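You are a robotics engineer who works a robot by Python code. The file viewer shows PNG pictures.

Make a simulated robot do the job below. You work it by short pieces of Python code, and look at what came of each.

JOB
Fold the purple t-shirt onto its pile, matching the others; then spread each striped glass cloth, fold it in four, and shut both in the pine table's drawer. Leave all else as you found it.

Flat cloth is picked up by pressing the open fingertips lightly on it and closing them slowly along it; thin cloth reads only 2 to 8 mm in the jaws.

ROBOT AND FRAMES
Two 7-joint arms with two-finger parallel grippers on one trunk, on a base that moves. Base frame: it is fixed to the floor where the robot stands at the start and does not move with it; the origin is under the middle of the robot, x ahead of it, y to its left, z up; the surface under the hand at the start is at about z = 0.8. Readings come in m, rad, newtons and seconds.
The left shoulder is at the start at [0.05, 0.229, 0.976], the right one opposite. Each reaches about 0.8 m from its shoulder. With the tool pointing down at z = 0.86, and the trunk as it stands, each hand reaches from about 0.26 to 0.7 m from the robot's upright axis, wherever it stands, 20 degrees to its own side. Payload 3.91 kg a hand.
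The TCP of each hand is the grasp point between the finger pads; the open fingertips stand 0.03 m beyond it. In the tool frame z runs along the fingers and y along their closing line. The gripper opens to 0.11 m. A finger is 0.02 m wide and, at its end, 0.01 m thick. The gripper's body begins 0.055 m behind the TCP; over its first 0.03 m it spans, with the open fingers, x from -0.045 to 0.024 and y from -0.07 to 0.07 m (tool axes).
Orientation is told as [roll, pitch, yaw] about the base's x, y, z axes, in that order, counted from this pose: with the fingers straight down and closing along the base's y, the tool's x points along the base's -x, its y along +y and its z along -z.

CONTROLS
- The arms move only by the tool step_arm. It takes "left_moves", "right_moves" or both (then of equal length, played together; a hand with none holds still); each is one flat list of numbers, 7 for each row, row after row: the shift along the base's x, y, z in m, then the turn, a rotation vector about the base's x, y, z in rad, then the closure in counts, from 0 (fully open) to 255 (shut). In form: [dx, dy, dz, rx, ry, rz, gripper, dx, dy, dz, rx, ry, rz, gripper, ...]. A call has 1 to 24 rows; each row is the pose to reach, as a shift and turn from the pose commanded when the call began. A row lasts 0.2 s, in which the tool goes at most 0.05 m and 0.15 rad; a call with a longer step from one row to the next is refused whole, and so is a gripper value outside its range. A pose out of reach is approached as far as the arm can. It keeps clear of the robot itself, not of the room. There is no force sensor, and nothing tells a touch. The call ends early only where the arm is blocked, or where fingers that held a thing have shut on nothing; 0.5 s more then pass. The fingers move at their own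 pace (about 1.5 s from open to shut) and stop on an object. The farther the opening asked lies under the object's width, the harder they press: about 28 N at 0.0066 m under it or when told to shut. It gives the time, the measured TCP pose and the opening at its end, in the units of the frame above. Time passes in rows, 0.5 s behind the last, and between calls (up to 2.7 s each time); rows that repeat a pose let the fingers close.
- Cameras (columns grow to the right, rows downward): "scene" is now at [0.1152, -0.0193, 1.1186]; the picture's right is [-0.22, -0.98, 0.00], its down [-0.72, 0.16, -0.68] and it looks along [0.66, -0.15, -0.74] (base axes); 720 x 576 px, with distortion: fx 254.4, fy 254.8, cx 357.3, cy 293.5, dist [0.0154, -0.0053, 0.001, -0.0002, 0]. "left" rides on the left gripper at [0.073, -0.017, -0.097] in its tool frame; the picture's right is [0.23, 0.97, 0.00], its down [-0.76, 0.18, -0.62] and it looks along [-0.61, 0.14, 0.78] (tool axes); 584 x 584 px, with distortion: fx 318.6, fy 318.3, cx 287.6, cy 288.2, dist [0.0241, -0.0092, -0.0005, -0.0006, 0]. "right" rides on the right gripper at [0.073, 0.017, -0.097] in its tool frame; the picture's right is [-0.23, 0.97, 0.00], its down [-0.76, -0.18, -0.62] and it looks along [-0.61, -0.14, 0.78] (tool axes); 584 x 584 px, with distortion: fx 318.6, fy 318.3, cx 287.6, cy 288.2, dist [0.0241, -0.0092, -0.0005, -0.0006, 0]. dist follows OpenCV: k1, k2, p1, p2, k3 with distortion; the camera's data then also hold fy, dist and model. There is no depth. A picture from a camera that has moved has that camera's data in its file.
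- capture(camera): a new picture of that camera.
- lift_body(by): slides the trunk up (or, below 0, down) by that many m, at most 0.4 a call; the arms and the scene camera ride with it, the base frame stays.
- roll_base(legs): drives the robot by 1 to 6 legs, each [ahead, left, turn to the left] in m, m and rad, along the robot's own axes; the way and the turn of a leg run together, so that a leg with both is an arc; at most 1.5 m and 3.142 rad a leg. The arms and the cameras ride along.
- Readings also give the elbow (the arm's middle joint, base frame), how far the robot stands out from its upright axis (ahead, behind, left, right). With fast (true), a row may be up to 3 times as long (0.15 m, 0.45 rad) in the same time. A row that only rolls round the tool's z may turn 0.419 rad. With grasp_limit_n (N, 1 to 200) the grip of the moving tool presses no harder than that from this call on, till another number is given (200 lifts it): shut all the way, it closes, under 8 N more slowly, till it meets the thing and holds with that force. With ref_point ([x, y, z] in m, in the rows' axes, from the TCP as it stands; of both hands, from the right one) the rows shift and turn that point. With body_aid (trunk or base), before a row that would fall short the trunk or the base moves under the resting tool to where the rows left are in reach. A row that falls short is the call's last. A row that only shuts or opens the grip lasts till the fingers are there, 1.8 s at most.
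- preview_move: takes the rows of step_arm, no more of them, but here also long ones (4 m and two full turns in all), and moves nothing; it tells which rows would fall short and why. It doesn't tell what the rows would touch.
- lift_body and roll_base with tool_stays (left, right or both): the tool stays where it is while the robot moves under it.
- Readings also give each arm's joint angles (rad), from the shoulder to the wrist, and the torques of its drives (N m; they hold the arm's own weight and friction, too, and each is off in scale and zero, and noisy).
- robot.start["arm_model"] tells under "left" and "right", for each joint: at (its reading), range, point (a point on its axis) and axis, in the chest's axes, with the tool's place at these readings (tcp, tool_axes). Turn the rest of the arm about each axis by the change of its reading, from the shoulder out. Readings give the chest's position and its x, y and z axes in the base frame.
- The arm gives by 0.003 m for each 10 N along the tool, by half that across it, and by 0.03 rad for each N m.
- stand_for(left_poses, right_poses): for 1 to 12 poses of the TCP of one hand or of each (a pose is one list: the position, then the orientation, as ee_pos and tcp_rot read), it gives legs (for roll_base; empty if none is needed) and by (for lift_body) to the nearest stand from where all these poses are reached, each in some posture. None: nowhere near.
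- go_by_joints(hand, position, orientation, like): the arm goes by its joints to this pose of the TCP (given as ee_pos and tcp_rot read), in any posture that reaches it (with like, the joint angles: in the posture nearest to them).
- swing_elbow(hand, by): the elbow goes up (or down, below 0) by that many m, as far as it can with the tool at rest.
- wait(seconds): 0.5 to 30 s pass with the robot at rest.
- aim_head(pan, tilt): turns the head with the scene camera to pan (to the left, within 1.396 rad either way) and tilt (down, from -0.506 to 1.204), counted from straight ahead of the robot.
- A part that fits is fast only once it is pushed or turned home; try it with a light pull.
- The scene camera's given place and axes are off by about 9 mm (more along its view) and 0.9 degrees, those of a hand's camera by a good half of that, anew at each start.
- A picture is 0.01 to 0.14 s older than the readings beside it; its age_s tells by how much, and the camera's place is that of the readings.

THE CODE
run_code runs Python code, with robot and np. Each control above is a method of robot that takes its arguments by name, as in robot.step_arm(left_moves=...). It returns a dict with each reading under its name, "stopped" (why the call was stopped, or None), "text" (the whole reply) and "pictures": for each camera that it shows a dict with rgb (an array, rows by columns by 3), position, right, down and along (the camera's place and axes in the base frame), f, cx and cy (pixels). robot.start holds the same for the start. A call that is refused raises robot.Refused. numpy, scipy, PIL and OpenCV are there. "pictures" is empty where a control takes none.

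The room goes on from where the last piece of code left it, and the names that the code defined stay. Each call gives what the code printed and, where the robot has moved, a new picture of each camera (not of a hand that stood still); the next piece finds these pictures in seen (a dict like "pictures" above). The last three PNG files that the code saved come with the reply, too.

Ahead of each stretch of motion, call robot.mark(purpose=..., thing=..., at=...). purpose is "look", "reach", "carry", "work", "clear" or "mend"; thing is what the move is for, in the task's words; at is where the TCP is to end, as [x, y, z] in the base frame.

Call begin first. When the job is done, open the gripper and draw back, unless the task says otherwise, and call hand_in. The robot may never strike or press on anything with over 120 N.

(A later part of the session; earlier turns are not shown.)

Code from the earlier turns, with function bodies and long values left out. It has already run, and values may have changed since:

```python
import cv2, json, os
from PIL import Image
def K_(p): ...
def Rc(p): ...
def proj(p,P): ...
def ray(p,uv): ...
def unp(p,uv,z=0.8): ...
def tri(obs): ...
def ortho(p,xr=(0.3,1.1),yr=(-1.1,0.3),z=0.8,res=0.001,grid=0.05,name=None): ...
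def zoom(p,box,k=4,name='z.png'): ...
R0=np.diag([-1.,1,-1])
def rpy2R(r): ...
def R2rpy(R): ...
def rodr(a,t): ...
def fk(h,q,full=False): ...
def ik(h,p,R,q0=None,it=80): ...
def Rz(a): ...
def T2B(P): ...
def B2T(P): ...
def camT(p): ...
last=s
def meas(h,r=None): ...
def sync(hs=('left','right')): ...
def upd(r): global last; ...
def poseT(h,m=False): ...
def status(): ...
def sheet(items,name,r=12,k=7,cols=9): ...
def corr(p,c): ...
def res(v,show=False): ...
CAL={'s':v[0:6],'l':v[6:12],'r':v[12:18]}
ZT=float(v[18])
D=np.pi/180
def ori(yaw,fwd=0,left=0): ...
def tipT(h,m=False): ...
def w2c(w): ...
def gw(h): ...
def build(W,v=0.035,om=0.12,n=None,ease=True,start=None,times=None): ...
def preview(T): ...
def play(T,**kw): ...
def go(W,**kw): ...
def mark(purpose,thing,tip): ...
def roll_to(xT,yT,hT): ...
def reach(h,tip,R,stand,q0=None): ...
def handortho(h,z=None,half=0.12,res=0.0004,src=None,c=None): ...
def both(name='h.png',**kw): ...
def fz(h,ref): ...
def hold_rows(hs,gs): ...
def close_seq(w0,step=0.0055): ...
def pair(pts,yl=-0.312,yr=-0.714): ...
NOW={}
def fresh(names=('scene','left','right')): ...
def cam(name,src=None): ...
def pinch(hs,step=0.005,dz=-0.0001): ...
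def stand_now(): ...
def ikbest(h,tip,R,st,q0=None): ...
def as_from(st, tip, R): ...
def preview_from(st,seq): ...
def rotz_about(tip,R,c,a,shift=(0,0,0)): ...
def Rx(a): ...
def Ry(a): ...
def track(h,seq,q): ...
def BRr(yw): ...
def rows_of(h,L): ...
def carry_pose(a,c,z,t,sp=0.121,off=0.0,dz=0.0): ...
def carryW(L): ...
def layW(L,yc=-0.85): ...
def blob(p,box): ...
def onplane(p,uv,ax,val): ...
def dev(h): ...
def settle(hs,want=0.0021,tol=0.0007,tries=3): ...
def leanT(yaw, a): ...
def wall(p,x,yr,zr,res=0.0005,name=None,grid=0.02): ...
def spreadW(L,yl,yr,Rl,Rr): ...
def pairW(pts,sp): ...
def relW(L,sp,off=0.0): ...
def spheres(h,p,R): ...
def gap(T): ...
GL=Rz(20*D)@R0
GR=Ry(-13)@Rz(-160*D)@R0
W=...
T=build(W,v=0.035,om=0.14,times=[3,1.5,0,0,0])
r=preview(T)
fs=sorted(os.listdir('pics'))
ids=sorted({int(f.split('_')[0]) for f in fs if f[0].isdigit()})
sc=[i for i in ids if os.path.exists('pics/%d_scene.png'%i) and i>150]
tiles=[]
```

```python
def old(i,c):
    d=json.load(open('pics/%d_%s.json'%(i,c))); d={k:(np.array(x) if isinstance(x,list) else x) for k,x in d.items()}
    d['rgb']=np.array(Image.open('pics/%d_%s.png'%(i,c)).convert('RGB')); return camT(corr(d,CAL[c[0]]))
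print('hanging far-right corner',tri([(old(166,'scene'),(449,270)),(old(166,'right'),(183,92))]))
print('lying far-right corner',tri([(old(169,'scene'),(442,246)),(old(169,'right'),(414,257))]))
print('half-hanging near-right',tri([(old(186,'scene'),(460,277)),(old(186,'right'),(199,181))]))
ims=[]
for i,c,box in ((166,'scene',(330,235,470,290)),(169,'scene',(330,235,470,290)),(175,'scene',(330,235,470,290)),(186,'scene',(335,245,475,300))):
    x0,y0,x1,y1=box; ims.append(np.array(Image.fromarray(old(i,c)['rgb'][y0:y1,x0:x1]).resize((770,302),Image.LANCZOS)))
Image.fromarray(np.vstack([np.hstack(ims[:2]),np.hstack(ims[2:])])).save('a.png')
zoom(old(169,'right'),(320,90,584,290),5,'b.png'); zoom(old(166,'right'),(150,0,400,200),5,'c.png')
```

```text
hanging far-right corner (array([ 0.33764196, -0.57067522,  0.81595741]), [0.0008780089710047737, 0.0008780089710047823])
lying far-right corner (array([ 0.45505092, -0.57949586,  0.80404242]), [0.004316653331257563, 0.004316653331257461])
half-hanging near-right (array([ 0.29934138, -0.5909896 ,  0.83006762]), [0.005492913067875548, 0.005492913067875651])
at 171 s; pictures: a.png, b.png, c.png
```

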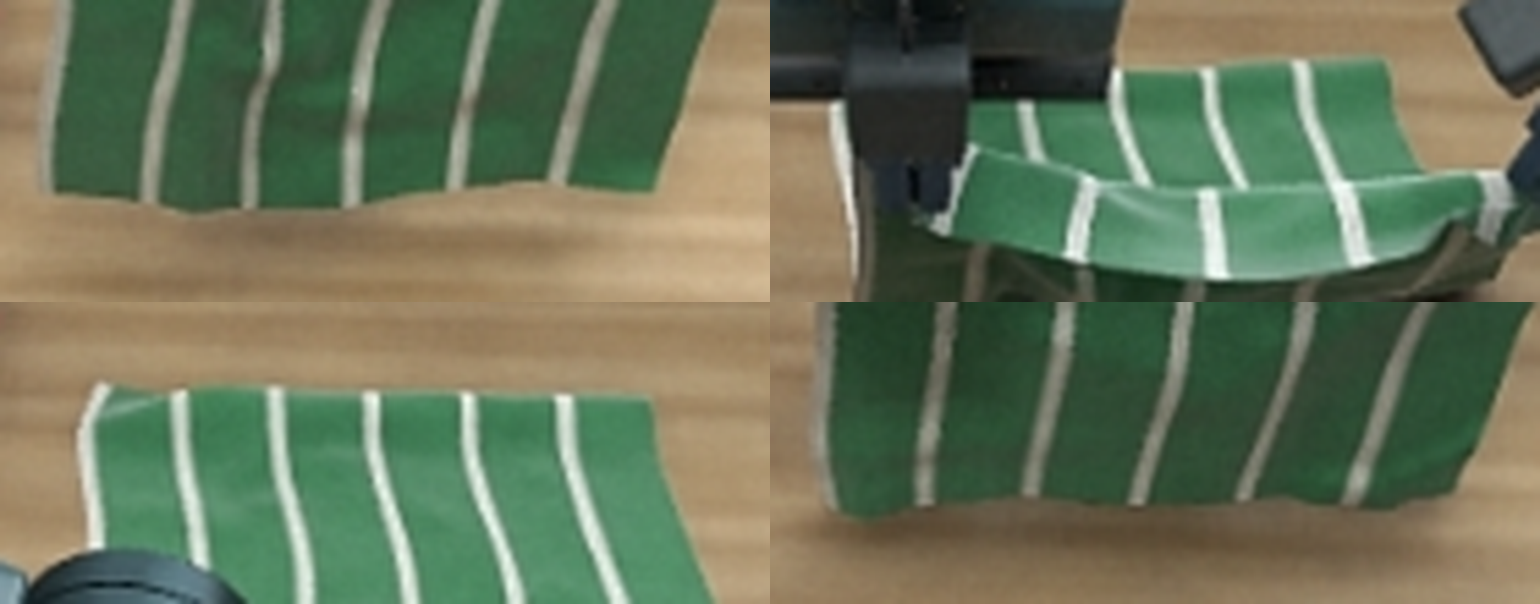

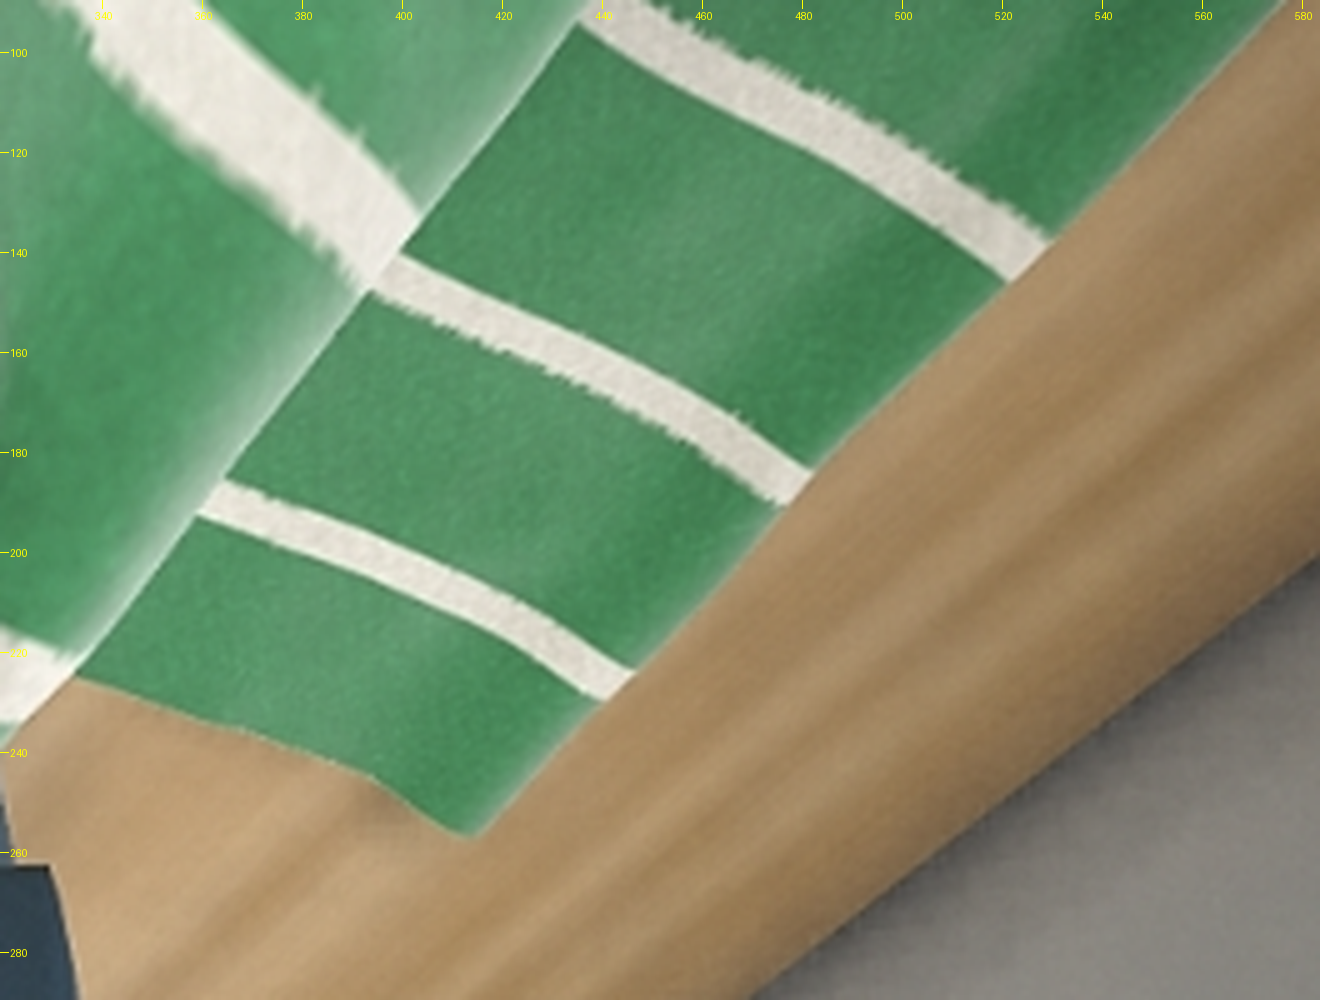

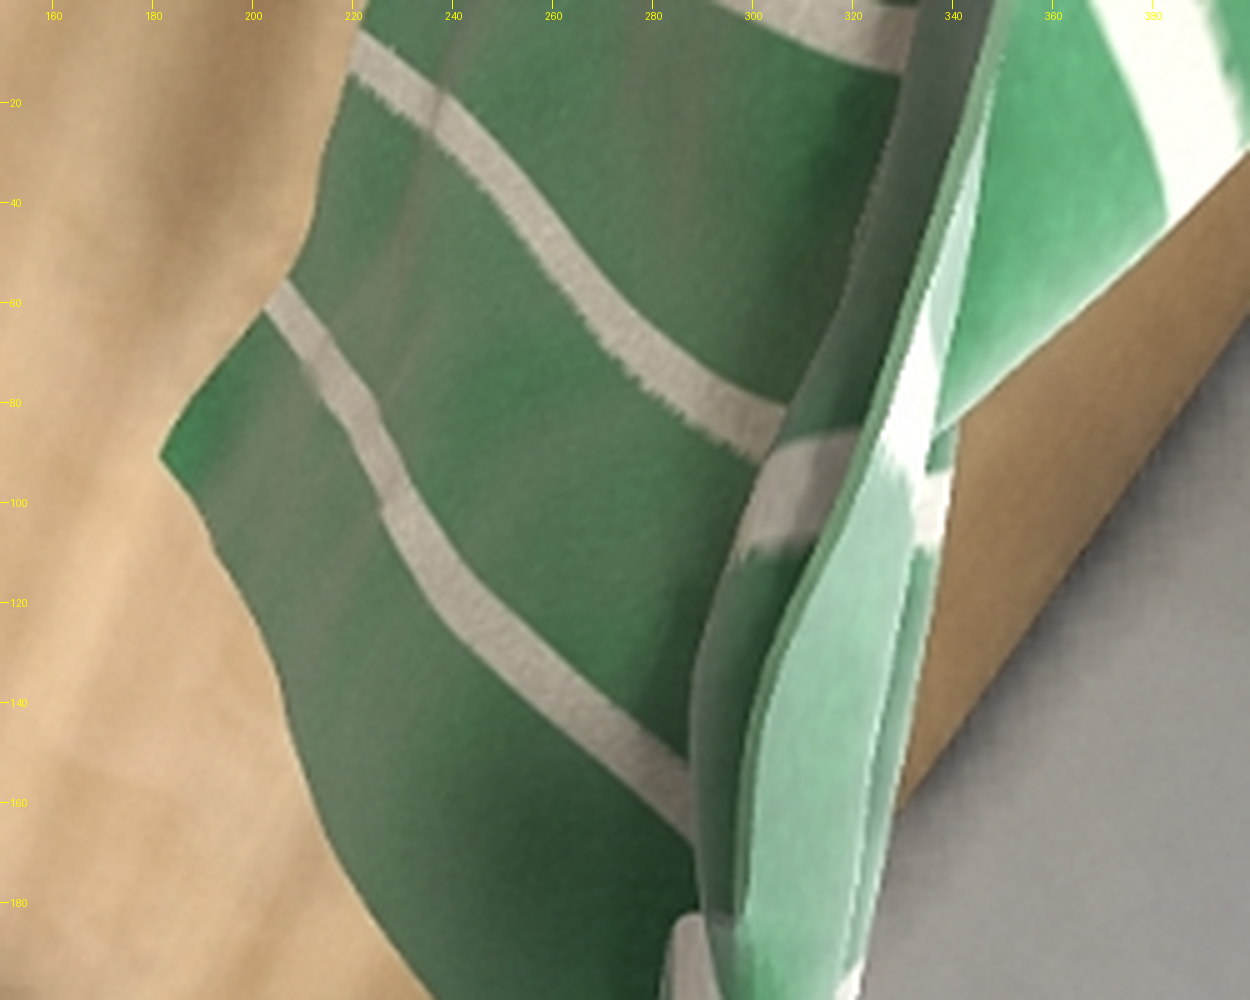

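```python
GL=Ry(2)@Rz(22*D)@R0; GR=Ry(-16)@Rz(-158*D)@R0
W={'left':[((0.249,-0.381,0.815),GL,None),((0.249,-0.381,0.799),None,None)],'right':[((0.099,-0.399,0.82),GR,None),((0.099,-0.399,0.8045),None,None)]}
T=build(W,v=0.014); print(gap(T)); r=preview(T)
if gap(T).min()>0.008 and 'every row' in r['text']:
    play(T); settle(('left','right'),tol=0.0009)
    mark('work','green striped glass cloth',(0.249,-0.381,0.9))
    pinch(('left','right'),step=0.0055); status()
    if min(last['left_grip_width'],last['right_grip_width'])>0.0012:
        go({'left':[((0.249,-0.381,0.83),None,None),((0.25,-0.381,0.90),None,None)],'right':[((0.099,-0.398,0.834),None,None),((0.099,-0.396,0.904),None,None)]},v=0.025); status()
```

```text
[0.016 0.011 0.012 0.012 0.012]
preview 5 every row is in reach
dev {'left': np.float64(1.7), 'right': np.float64(3.5)}
dev {'left': np.float64(1.7), 'right': np.float64(2.1)}
left T pos [ 0.2505 -0.3811  0.8314] rpy [0.01  0.029 0.379] d(mm) [ 0.4 -0.1  2.8] w 0.0044 q [ 1.39 -0.08 -1.81  0.93 -1.56  1.3  -1.74] elb [ 0.09 -0.14  1.11]
right T pos [ 0.0904 -0.3985  0.8355] rpy [ 0.106  0.262 -2.745] d(mm) [-0.3  0.5  1.2] w 0.0004 q [ 1.11  0.53 -1.66  2.13 -2.36  1.54  1.25] elb [ 0.04 -0.7   1.04]
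base T [-0.261 -0.33 ] -0.003 chest z 1.1678 t 180.3
at 180 s; pictures: scene, right, left
```

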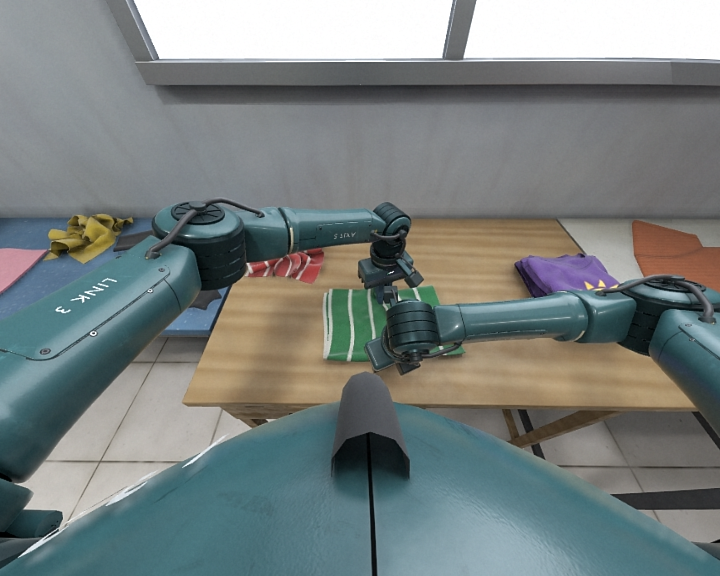

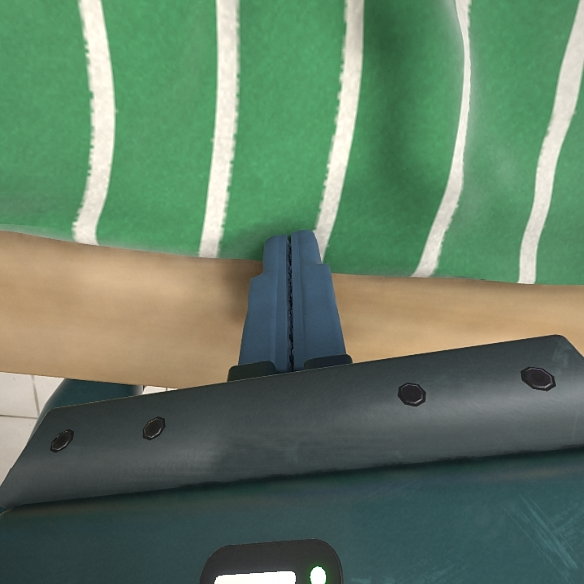

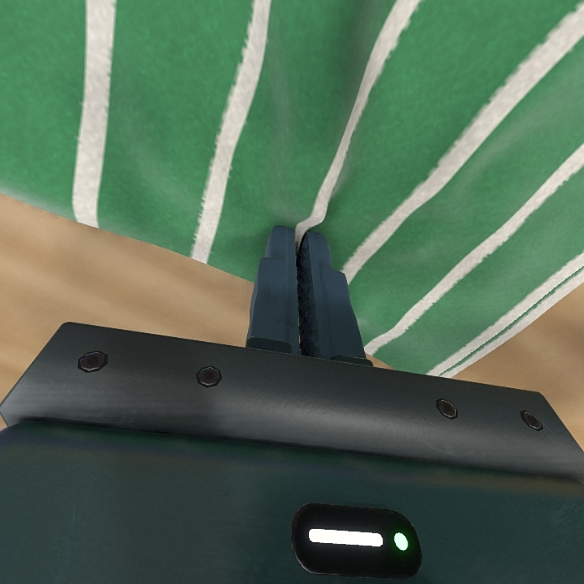

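```python
GR=leanT(-158,15); print(GR[:,1],GR[:,2])
mark('mend','green striped glass cloth',(0.105,-0.405,0.817))
T=build({'right':[((0.099,-0.399,0.817),None,0.004),((0.101,-0.404,0.818),GR,0.032)]},v=0.012)
pl=poseT('left'); print(gap({'left':[pl]*len(T['right']),'right':T['right']}))
play(T); status(); fresh(); both(z=ZT+.005,half=0.09,res=0.0003)
ortho(cam('scene'),xr=(-0.02,0.40),yr=(-0.63,-0.15),z=ZT+.003,res=.0005,name='o.png')
```

```text
[ 0.37460659 -0.92718385  0.        ] [ 0.23997284  0.09695532 -0.96592583]
[0.015 0.016 0.01  0.004 0.002]
left T pos [ 0.2505 -0.3812  0.8314] rpy [0.01  0.029 0.379] d(mm) [ 0.4 -0.2  2.8] w 0.0044 q [ 1.39 -0.08 -1.81  0.93 -1.56  1.3  -1.74] elb [ 0.09 -0.14  1.11]
right T pos [ 0.0935 -0.4058  0.8473] rpy [ 0.005  0.26  -2.759] d(mm) [-0.3  1.1  0.3] w 0.032 q [ 1.11  0.62 -1.6   2.17 -2.29  1.44  1.19] elb [ 0.03 -0.72  1.05]
base T [-0.261 -0.33 ] -0.003 chest z 1.1677 t 181.8
at 182 s; pictures: scene, right, h.png, o.png
```

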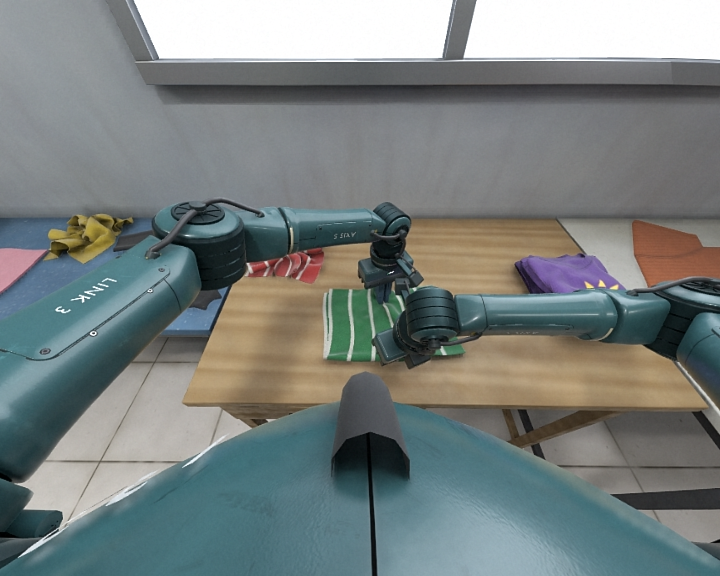

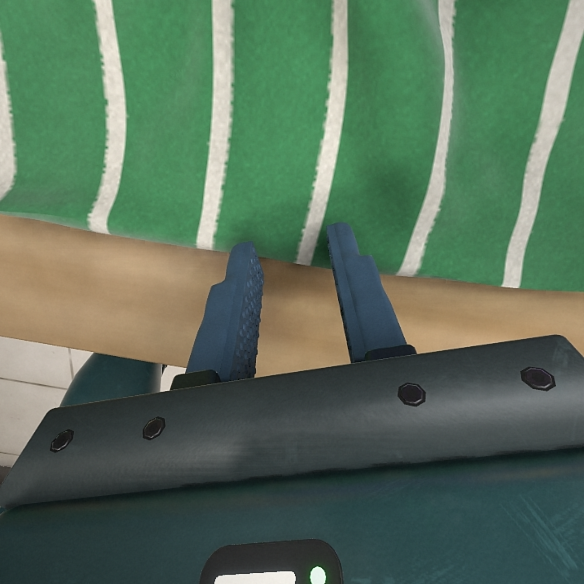

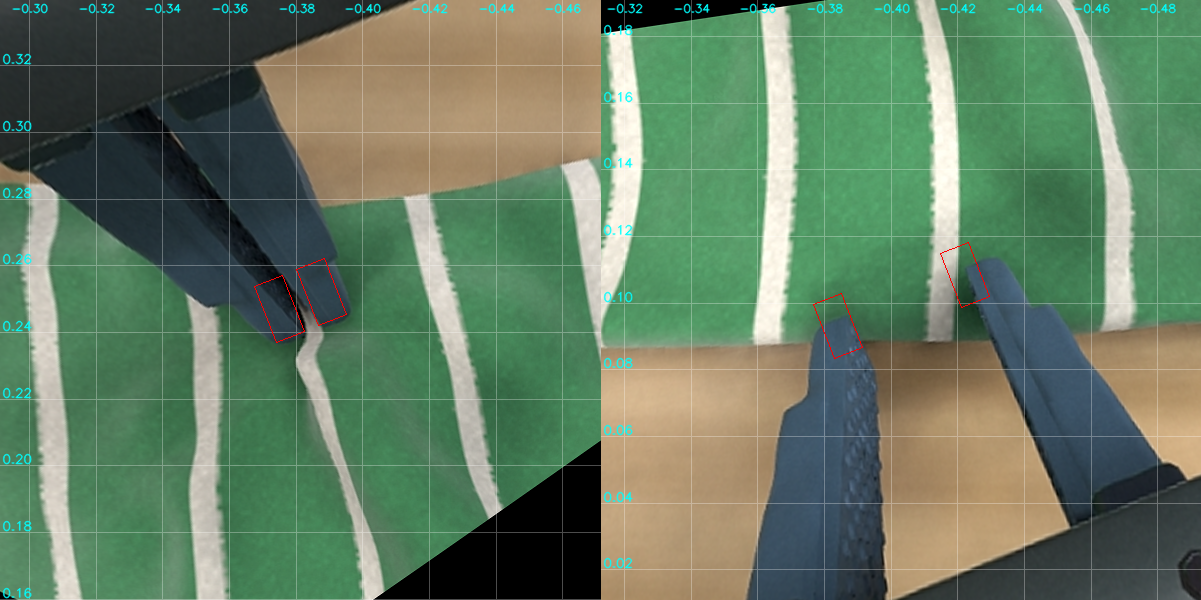

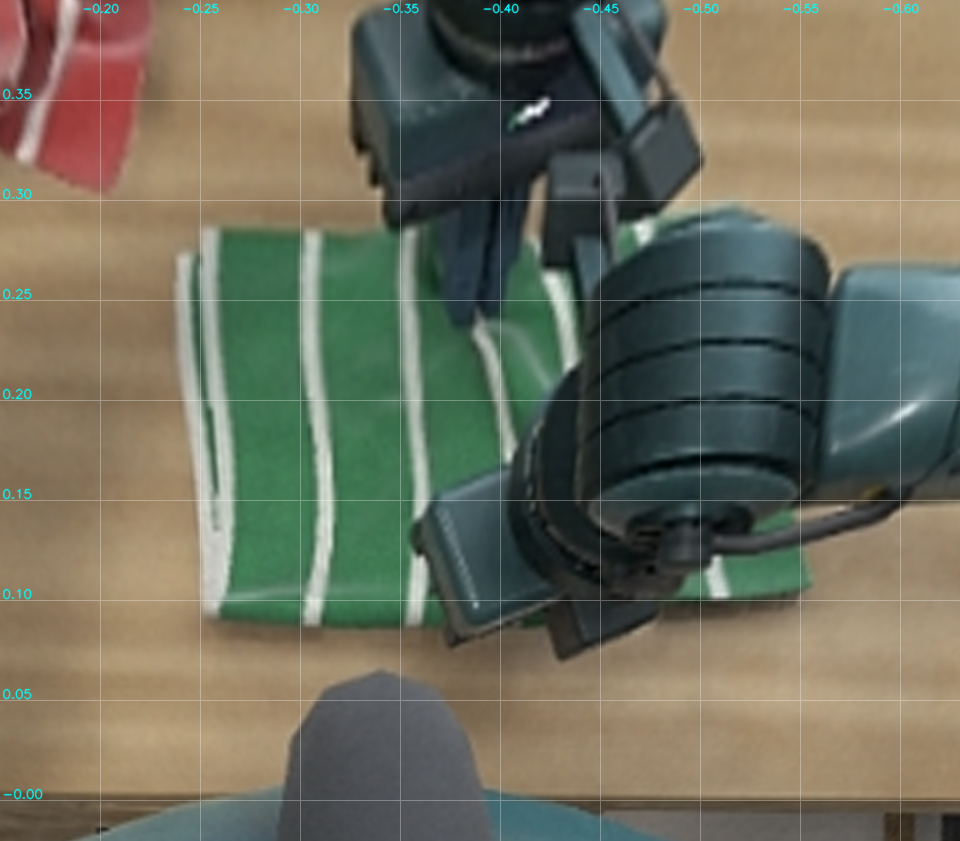

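```python
pl=poseT('left')
for yw,ln in ((-158,15),(-150,15),(-145,15),(-150,20),(-140,12)):
    R_=leanT(yw,ln); print(yw,ln,gap({'left':[pl],'right':[(np.array([0.107,-0.411,0.806])-0.03*R_[:,2],R_)]}))
GR=leanT(-145,14)
T=build({'right':[((0.106,-0.408,0.816),GR,0.03),((0.108,-0.411,0.8045),GR,0.03)]},v=0.01); g=gap({'left':[pl]*len(T['right']),'right':T['right']}); print(g)
if g.min()>0:
    play(T); settle(('right',),want=0.0024,tol=0.0009); pinch(('right',),step=0.0055); status()
```

```text
-158 15 [-0.013]
-150 15 [-0.009]
-145 15 [-0.006]
-150 20 [-0.002]
-140 12 [-0.003]
[ 0.001  0.001  0.    -0.005 -0.008]
at 182 s; pictures: none, as the robot has not moved
```

```python
tl=tipT('left')
GL=Ry(11)@Rz(24*D)@R0; GR=leanT(-152,15)
T=build({'left':[(tl+[0,0,0.003],GL,None),(tl+[0,0,0.003],GL,None)],'right':[((0.104,-0.407,0.817),GR,0.03),((0.108,-0.411,0.8045),GR,0.03)]},v=0.01,om=0.1); g=gap(T); print(g); r=preview(T)
if g.min()>0.003 and 'every row' in r['text']:
    play(T); settle(('right',),want=0.0024,tol=0.0009); pinch(('right',),step=0.0055); status()
```

```text
[0.003 0.01  0.012 0.008 0.006]
preview 5 every row is in reach
at 182 s; pictures: scene
```

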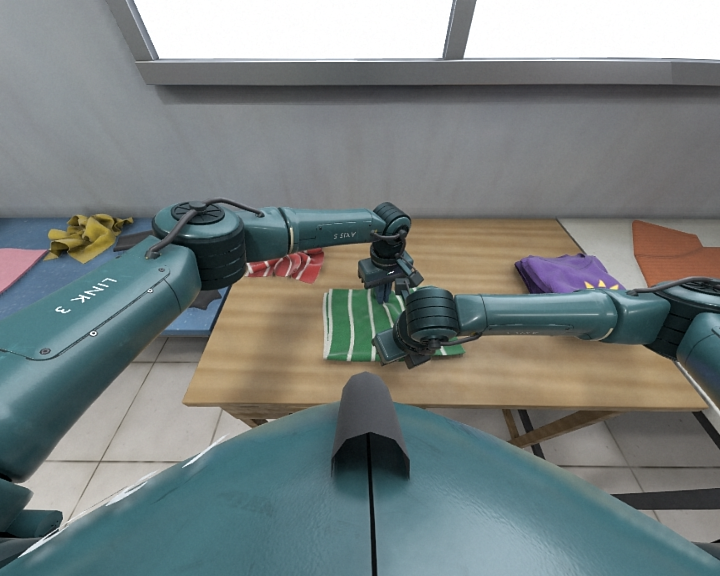

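```python
play(T); settle(('right',),want=0.0024,tol=0.0009); pinch(('right',),step=0.0055); status()
if last['right_grip_width']>0.0015:
    mark('work','green striped glass cloth',(0.25,-0.381,0.9))
    T=build({'left':[((0.25,-0.381,0.83),None,None),((0.254,-0.381,0.90),None,None)],'right':[((0.106,-0.408,0.834),None,None),((0.103,-0.398,0.904),None,None)]},v=0.025); print(gap(T)); play(T); status()
```

```text
dev {'right': np.float64(2.7)}
left T pos [ 0.2551 -0.3807  0.8322] rpy [0.077 0.173 0.422] d(mm) [0.3 0.3 1.2] w 0.0032 q [ 1.35 -0.19 -1.76  0.63 -1.45  1.44 -1.91] elb [ 0.08 -0.18  1.1 ]
right T pos [ 0.1015 -0.4142  0.8362] rpy [ 2.000e-03  2.670e-01 -2.648e+00] d(mm) [0.3 0.4 3.1] w 0.0 q [ 1.11  0.66 -1.62  2.14 -2.29  1.35  1.04] elb [ 0.02 -0.73  1.05]
base T [-0.261 -0.33 ] -0.003 chest z 1.1678 t 185.9
at 186 s; pictures: scene, right, left
```

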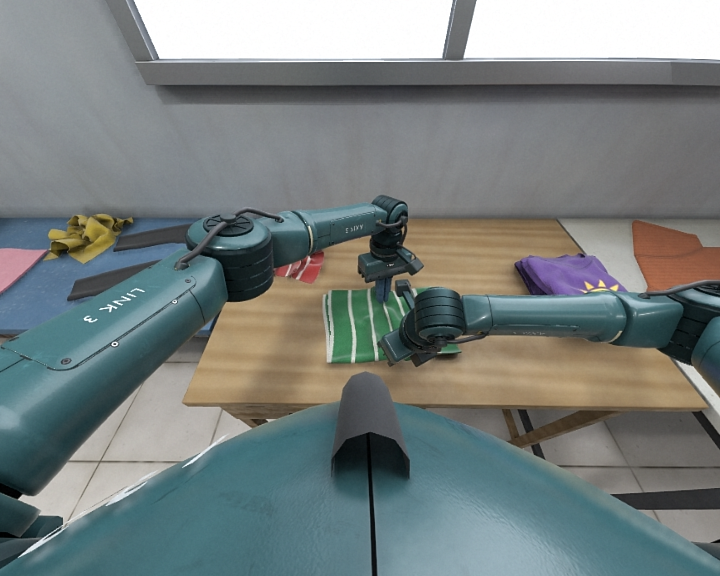

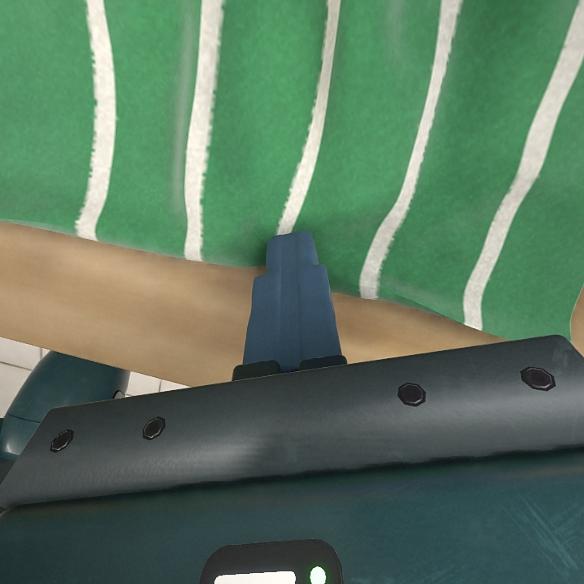

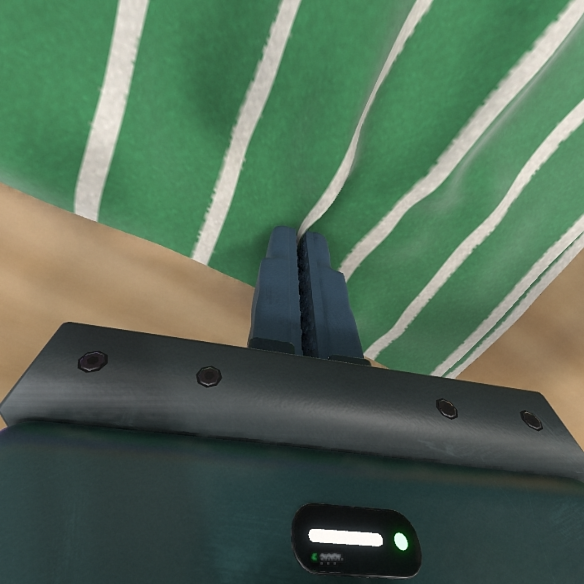

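```python
fresh(); both(z=ZT+.005,half=0.09,res=0.0003)
st=stand_now()
for lz,ll,lyaw in ((0.83,11,24),(0.83,18,30),(0.85,18,30),(0.83,18,45),(0.85,11,45)):
    RL=Ry(ll)@Rz(lyaw*D)@R0; pl=(np.array([0.254,-0.381,lz])-0.03*RL[:,2],RL); o=[]
    for yw,ln in ((-180,0),(-165,0),(-150,0),(-165,5),(-150,5)):
        R_=leanT(yw,ln); o.append(gap({'left':[pl],'right':[(np.array([0.106,-0.41,0.806])-0.03*R_[:,2],R_)]})[0])
    print(lz,ll,lyaw,o,round(reach('left',(0.254,-0.381,lz),RL,st)[1],3))
```

```text
0.83 11 24 [np.float64(-0.011), np.float64(-0.004), np.float64(0.012), np.float64(-0.004), np.float64(0.009)] 0.0
0.83 18 30 [np.float64(0.008), np.float64(0.014), np.float64(0.03), np.float64(0.019), np.float64(0.031)] 0.003
0.85 18 30 [np.float64(0.022), np.float64(0.027), np.float64(0.036), np.float64(0.029), np.float64(0.04)] 0.0
0.83 18 45 [np.float64(0.023), np.float64(0.032), np.float64(0.026), np.float64(0.037), np.float64(0.039)] 0.003
0.85 11 45 [np.float64(0.02), np.float64(0.026), np.float64(0.015), np.float64(0.031), np.float64(0.026)] 0.0
at 186 s; pictures: h.png
```

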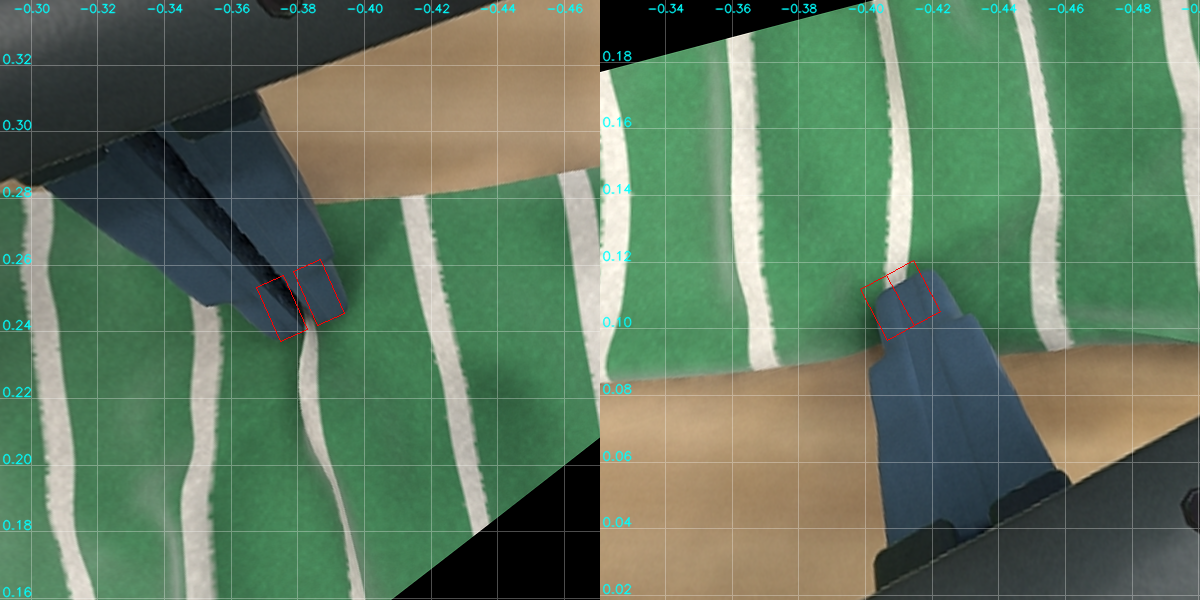

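```python
mark('mend','green striped glass cloth',(0.111,-0.407,0.803))
GL=Ry(15)@Rz(33*D)@R0; GR=ori(-166)
T=build({'left':[((0.25,-0.381,0.825),GL,None),((0.25,-0.381,0.838),GL,None)],'right':[((0.106,-0.41,0.822),leanT(-157,9),0.015),((0.109,-0.407,0.822),GR,0.046)]},v=0.012,om=0.1); g=gap(T); print(g); r=preview(T)
if g.min()>0.003 and 'every row' in r['text']:
    play(T); status(); fresh(); both(z=ZT+.007,half=0.09,res=0.0003)
```

```text
[0.008 0.014 0.016 0.009 0.006 0.005]
preview 6 every row is in reach
left T pos [ 0.2579 -0.3808  0.8668] rpy [0.145 0.218 0.592] d(mm) [ 0.1  0.2 -0.2] w 0.0032 q [ 1.39 -0.22 -1.72  0.54 -1.39  1.55 -1.8 ] elb [ 0.08 -0.19  1.11]
right T pos [ 0.1093 -0.4061  0.8526] rpy [-2.000e-03 -2.000e-03 -2.895e+00] d(mm) [0.3 0.9 0.6] w 0.0464 q [ 1.17  0.54 -1.54  1.95 -1.96  1.54  1.17] elb [ 0.04 -0.7   1.06]
base T [-0.261 -0.33 ] -0.003 chest z 1.1677 t 187.6
at 188 s; pictures: scene, right, left, h.png
```

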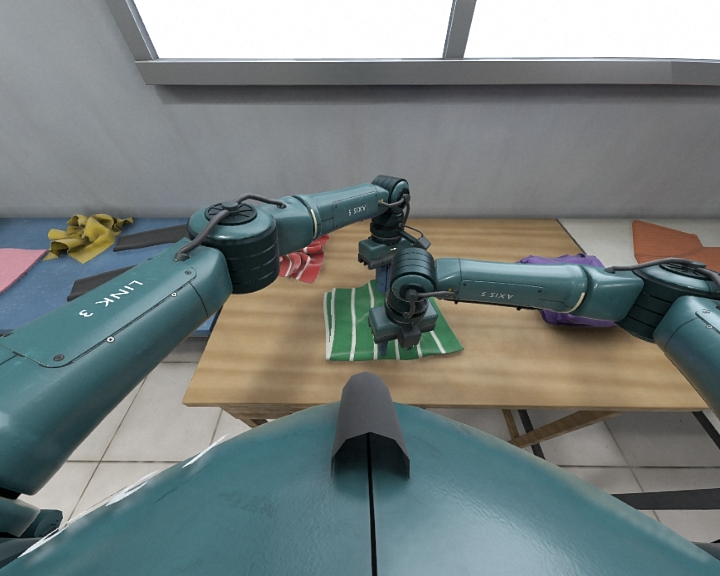

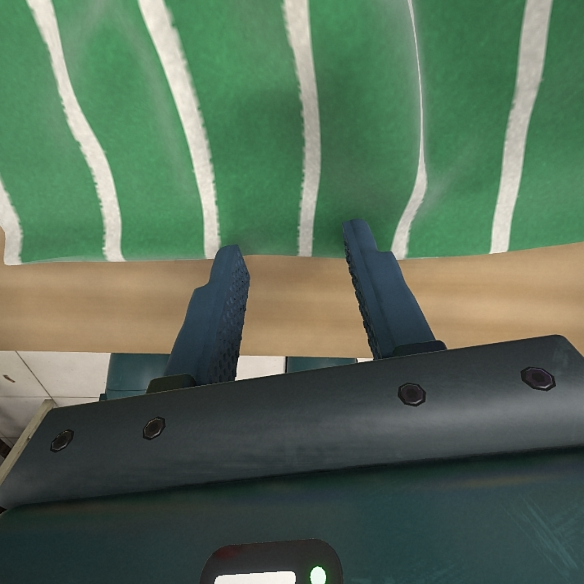

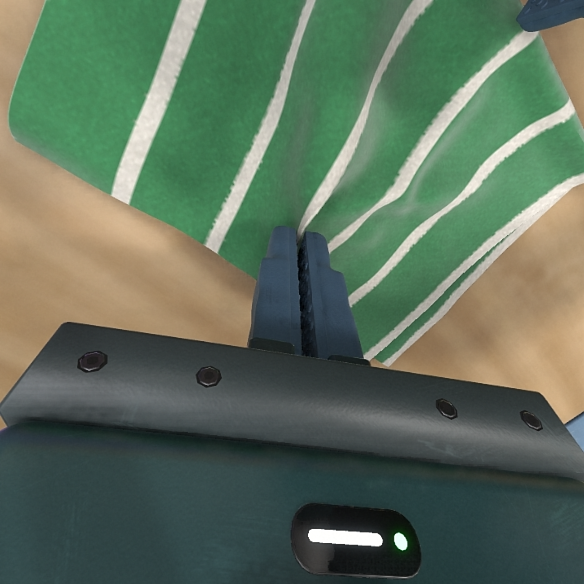

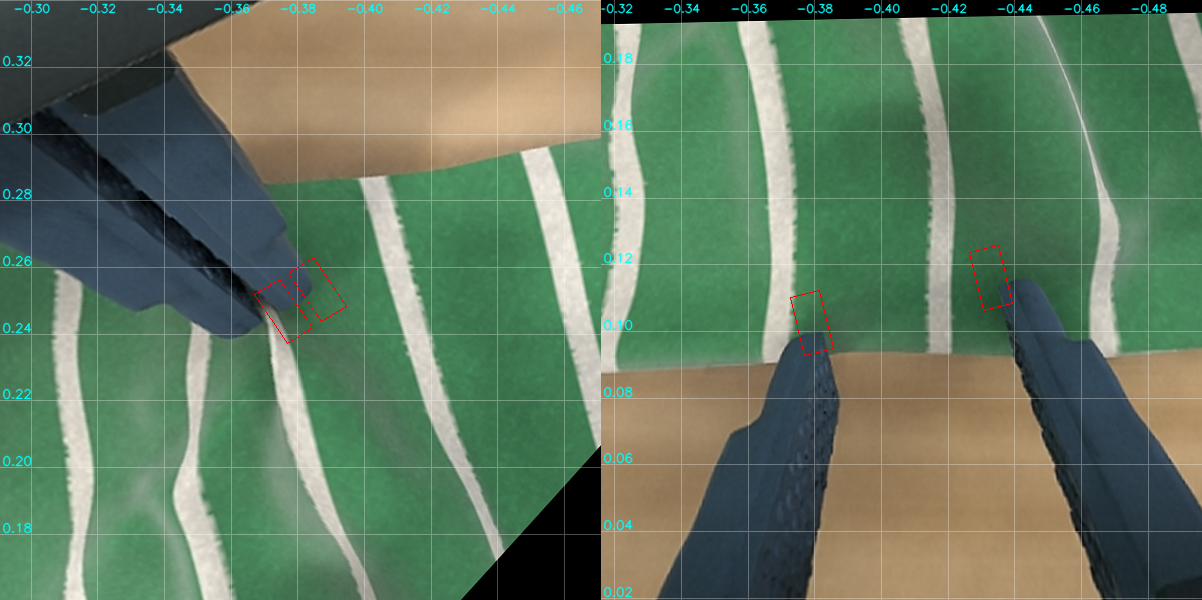

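```python
T=build({'left':[((0.253,-0.381,0.84),None,None),((0.255,-0.381,0.84),None,None)],'right':[((0.113,-0.413,0.813),None,None),((0.115,-0.414,0.8025),None,None)]},v=0.01); print(gap(T))
play(T); settle(('right',),want=0.003,tol=0.001); pinch(('right',),step=0.0045); status()
```

```text
[0.005 0.007 0.011 0.013]
dev {'right': np.float64(2.1)}
left T pos [ 0.262  -0.3806  0.8694] rpy [0.145 0.218 0.592] d(mm) [-0.7  0.4  0.4] w 0.0032 q [ 1.39 -0.25 -1.72  0.48 -1.39  1.56 -1.84] elb [ 0.08 -0.2   1.11]
right T pos [ 0.116  -0.4134  0.8346] rpy [ 0.004  0.005 -2.9  ] d(mm) [1.  0.6 2.9] w 0.0048 q [ 1.14  0.55 -1.55  1.92 -1.99  1.5   1.14] elb [ 0.04 -0.7   1.05]
base T [-0.261 -0.33 ] -0.003 chest z 1.1677 t 197.3
at 197 s; pictures: scene, right, left
```

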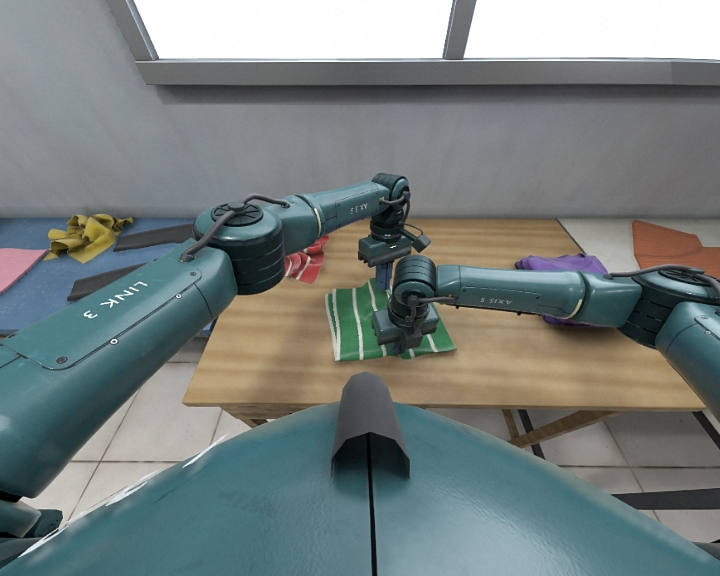

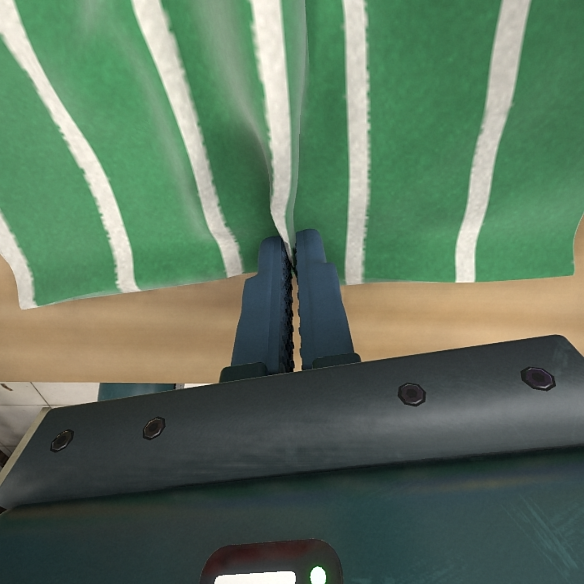

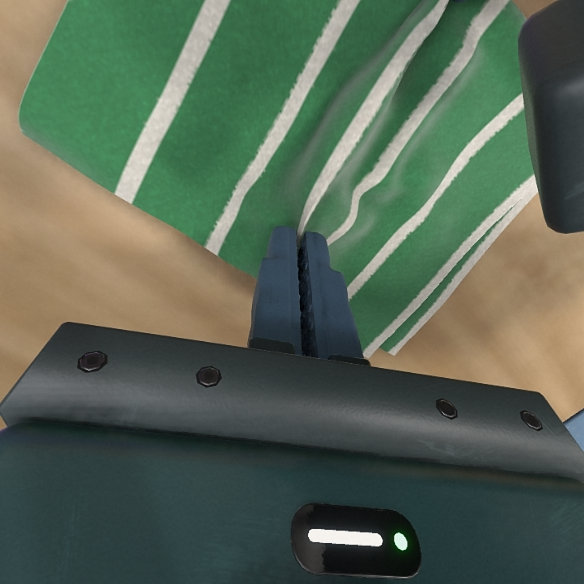

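```python
GL=Ry(7)@Rz(21*D)@R0; GR=Ry(-13)@Rz(-161*D)@R0
def relW(L):
    W={'left':[],'right':[]}
    for a,x,y,z,t,sp,k in L:
        A=Rz(a*D); C=np.array([x,y,z])
        W['left'].append((C+A@[sp/2,0,0],A@Rx(t)@GL,None)); W['right'].append((C+A@[-sp/2,-0.005*k,0.0035-0.005*(1-k)],A@Rx(t)@GR,None))
    return W
mark('work','green striped glass cloth',(0.235,-0.06,0.97))
T=build(relW([(10,0.18,-0.395,0.87,0,0.147,0),(12,0.183,-0.385,0.95,-3,0.147,0),(45,0.205,-0.28,0.975,-12,0.149,0),(90,0.235,-0.135,0.972,-24,0.151,0)]),v=0.03,om=0.125); g=gap(T); print(g); r=preview(T)
if g.min()>0.003 and 'every row' in r['text']:
    play(T); status(); fresh(); zoom(NOW['scene'],(190,200,350,340),7,'a.png')
```

```text
[0.01  0.009 0.015 0.02  0.021 0.019 0.024 0.025 0.022 0.02  0.019 0.022
 0.023 0.024 0.024 0.023 0.022 0.022 0.021]
preview 19 every row is in reach
left T pos [ 0.2229 -0.0554  0.999 ] rpy [-0.358  0.253  1.864] d(mm) [ 0.   0.5 -0.2] w 0.002 q [ 1.65  1.17 -1.65  2.01 -1.78  1.18 -0.34] elb [-0.07  0.18  1.18]
right T pos [ 0.2235 -0.2167  0.9975] rpy [ 0.473  0.063 -1.176] d(mm) [0.4 0.5 0.3] w 0.0044 q [ 1.56  0.06 -1.56  1.54 -1.99  1.32 -0.42] elb [ 0.1  -0.56  1.16]
base T [-0.261 -0.33 ] -0.003 chest z 1.1673 t 201.7
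at 202 s; pictures: scene, right, left, a.png
```

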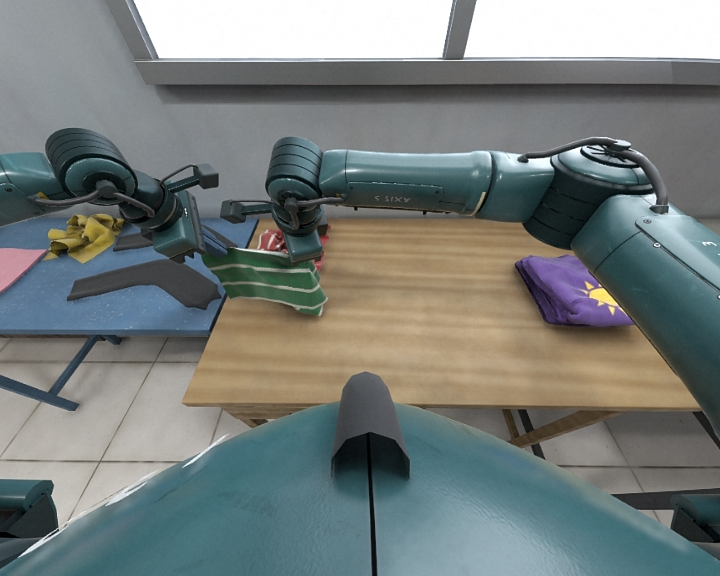

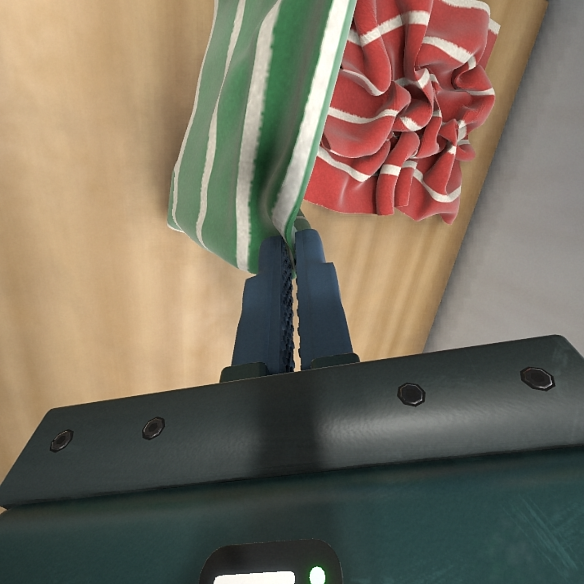

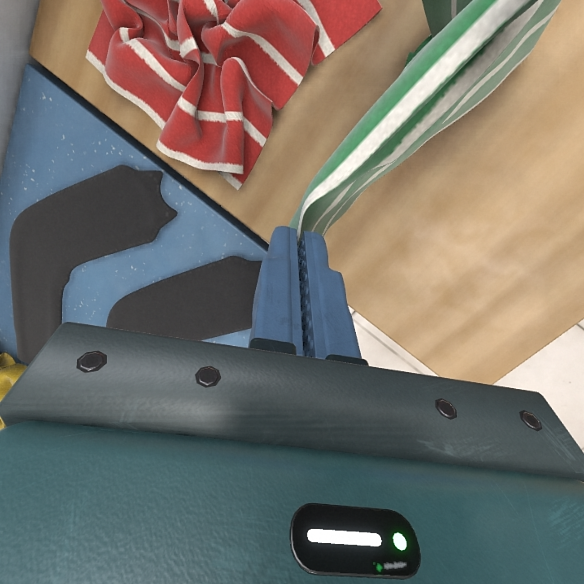

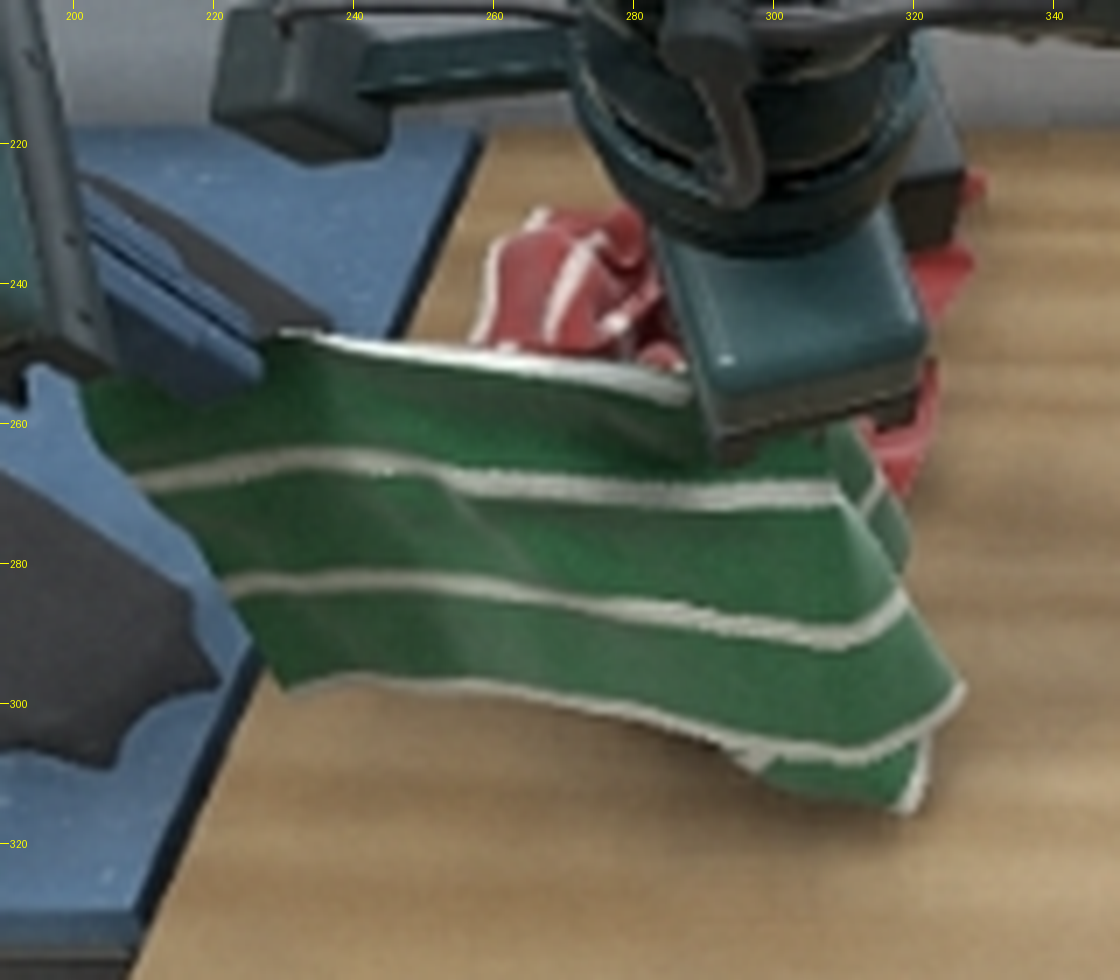

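```python
mark('mend','green striped glass cloth',(0.2,-0.3,1.21))
T=build(relW([(90,0.22,-0.20,1.08,-20,0.149,0),(90,0.22,-0.38,1.21,-18,0.147,0)]),v=0.035); g=gap(T); print(g); r=preview(T)
if g.min()>0.003 and 'every row' in r['text']:
    play(T)
    t=tipT('right')
    T=build({'right':[(t+[0,0,0.002],None,0.03),(t+[-0.015,-0.03,0.02],None,0.04),((0.14,-0.62,1.13),ori(-80,25,25),0.04)]},times=[3,1.5,0]); r=preview(T)
    if 'every row' in r['text']: play(T)
    status(); fresh(); zoom(NOW['scene'],(280,60,440,340),4,'a.png')
```

```text
[0.021 0.021 0.021 0.02  0.02  0.02  0.02  0.019 0.019 0.019 0.019 0.019]
preview 12 every row is in reach
preview 12 every row is in reach
left T pos [ 0.2104 -0.3023  1.2379] rpy [-0.255  0.218  1.894] d(mm) [-0.4  0.6 -0.4] w 0.002 q [ 2.09  0.34 -1.46  1.5  -1.34  1.66 -0.01] elb [ 0.05 -0.02  1.32]
right T pos [ 0.1278 -0.6321  1.1546] rpy [ 0.529  0.34  -1.302] d(mm) [0.1 0.1 0.1] w 0.0396 q [ 1.56  1.5  -1.04  2.12 -1.22  1.39 -1.06] elb [-0.17 -0.87  1.18]
base T [-0.261 -0.33 ] -0.003 chest z 1.1678 t 207.9
at 208 s; pictures: scene, right, left, a.png
```

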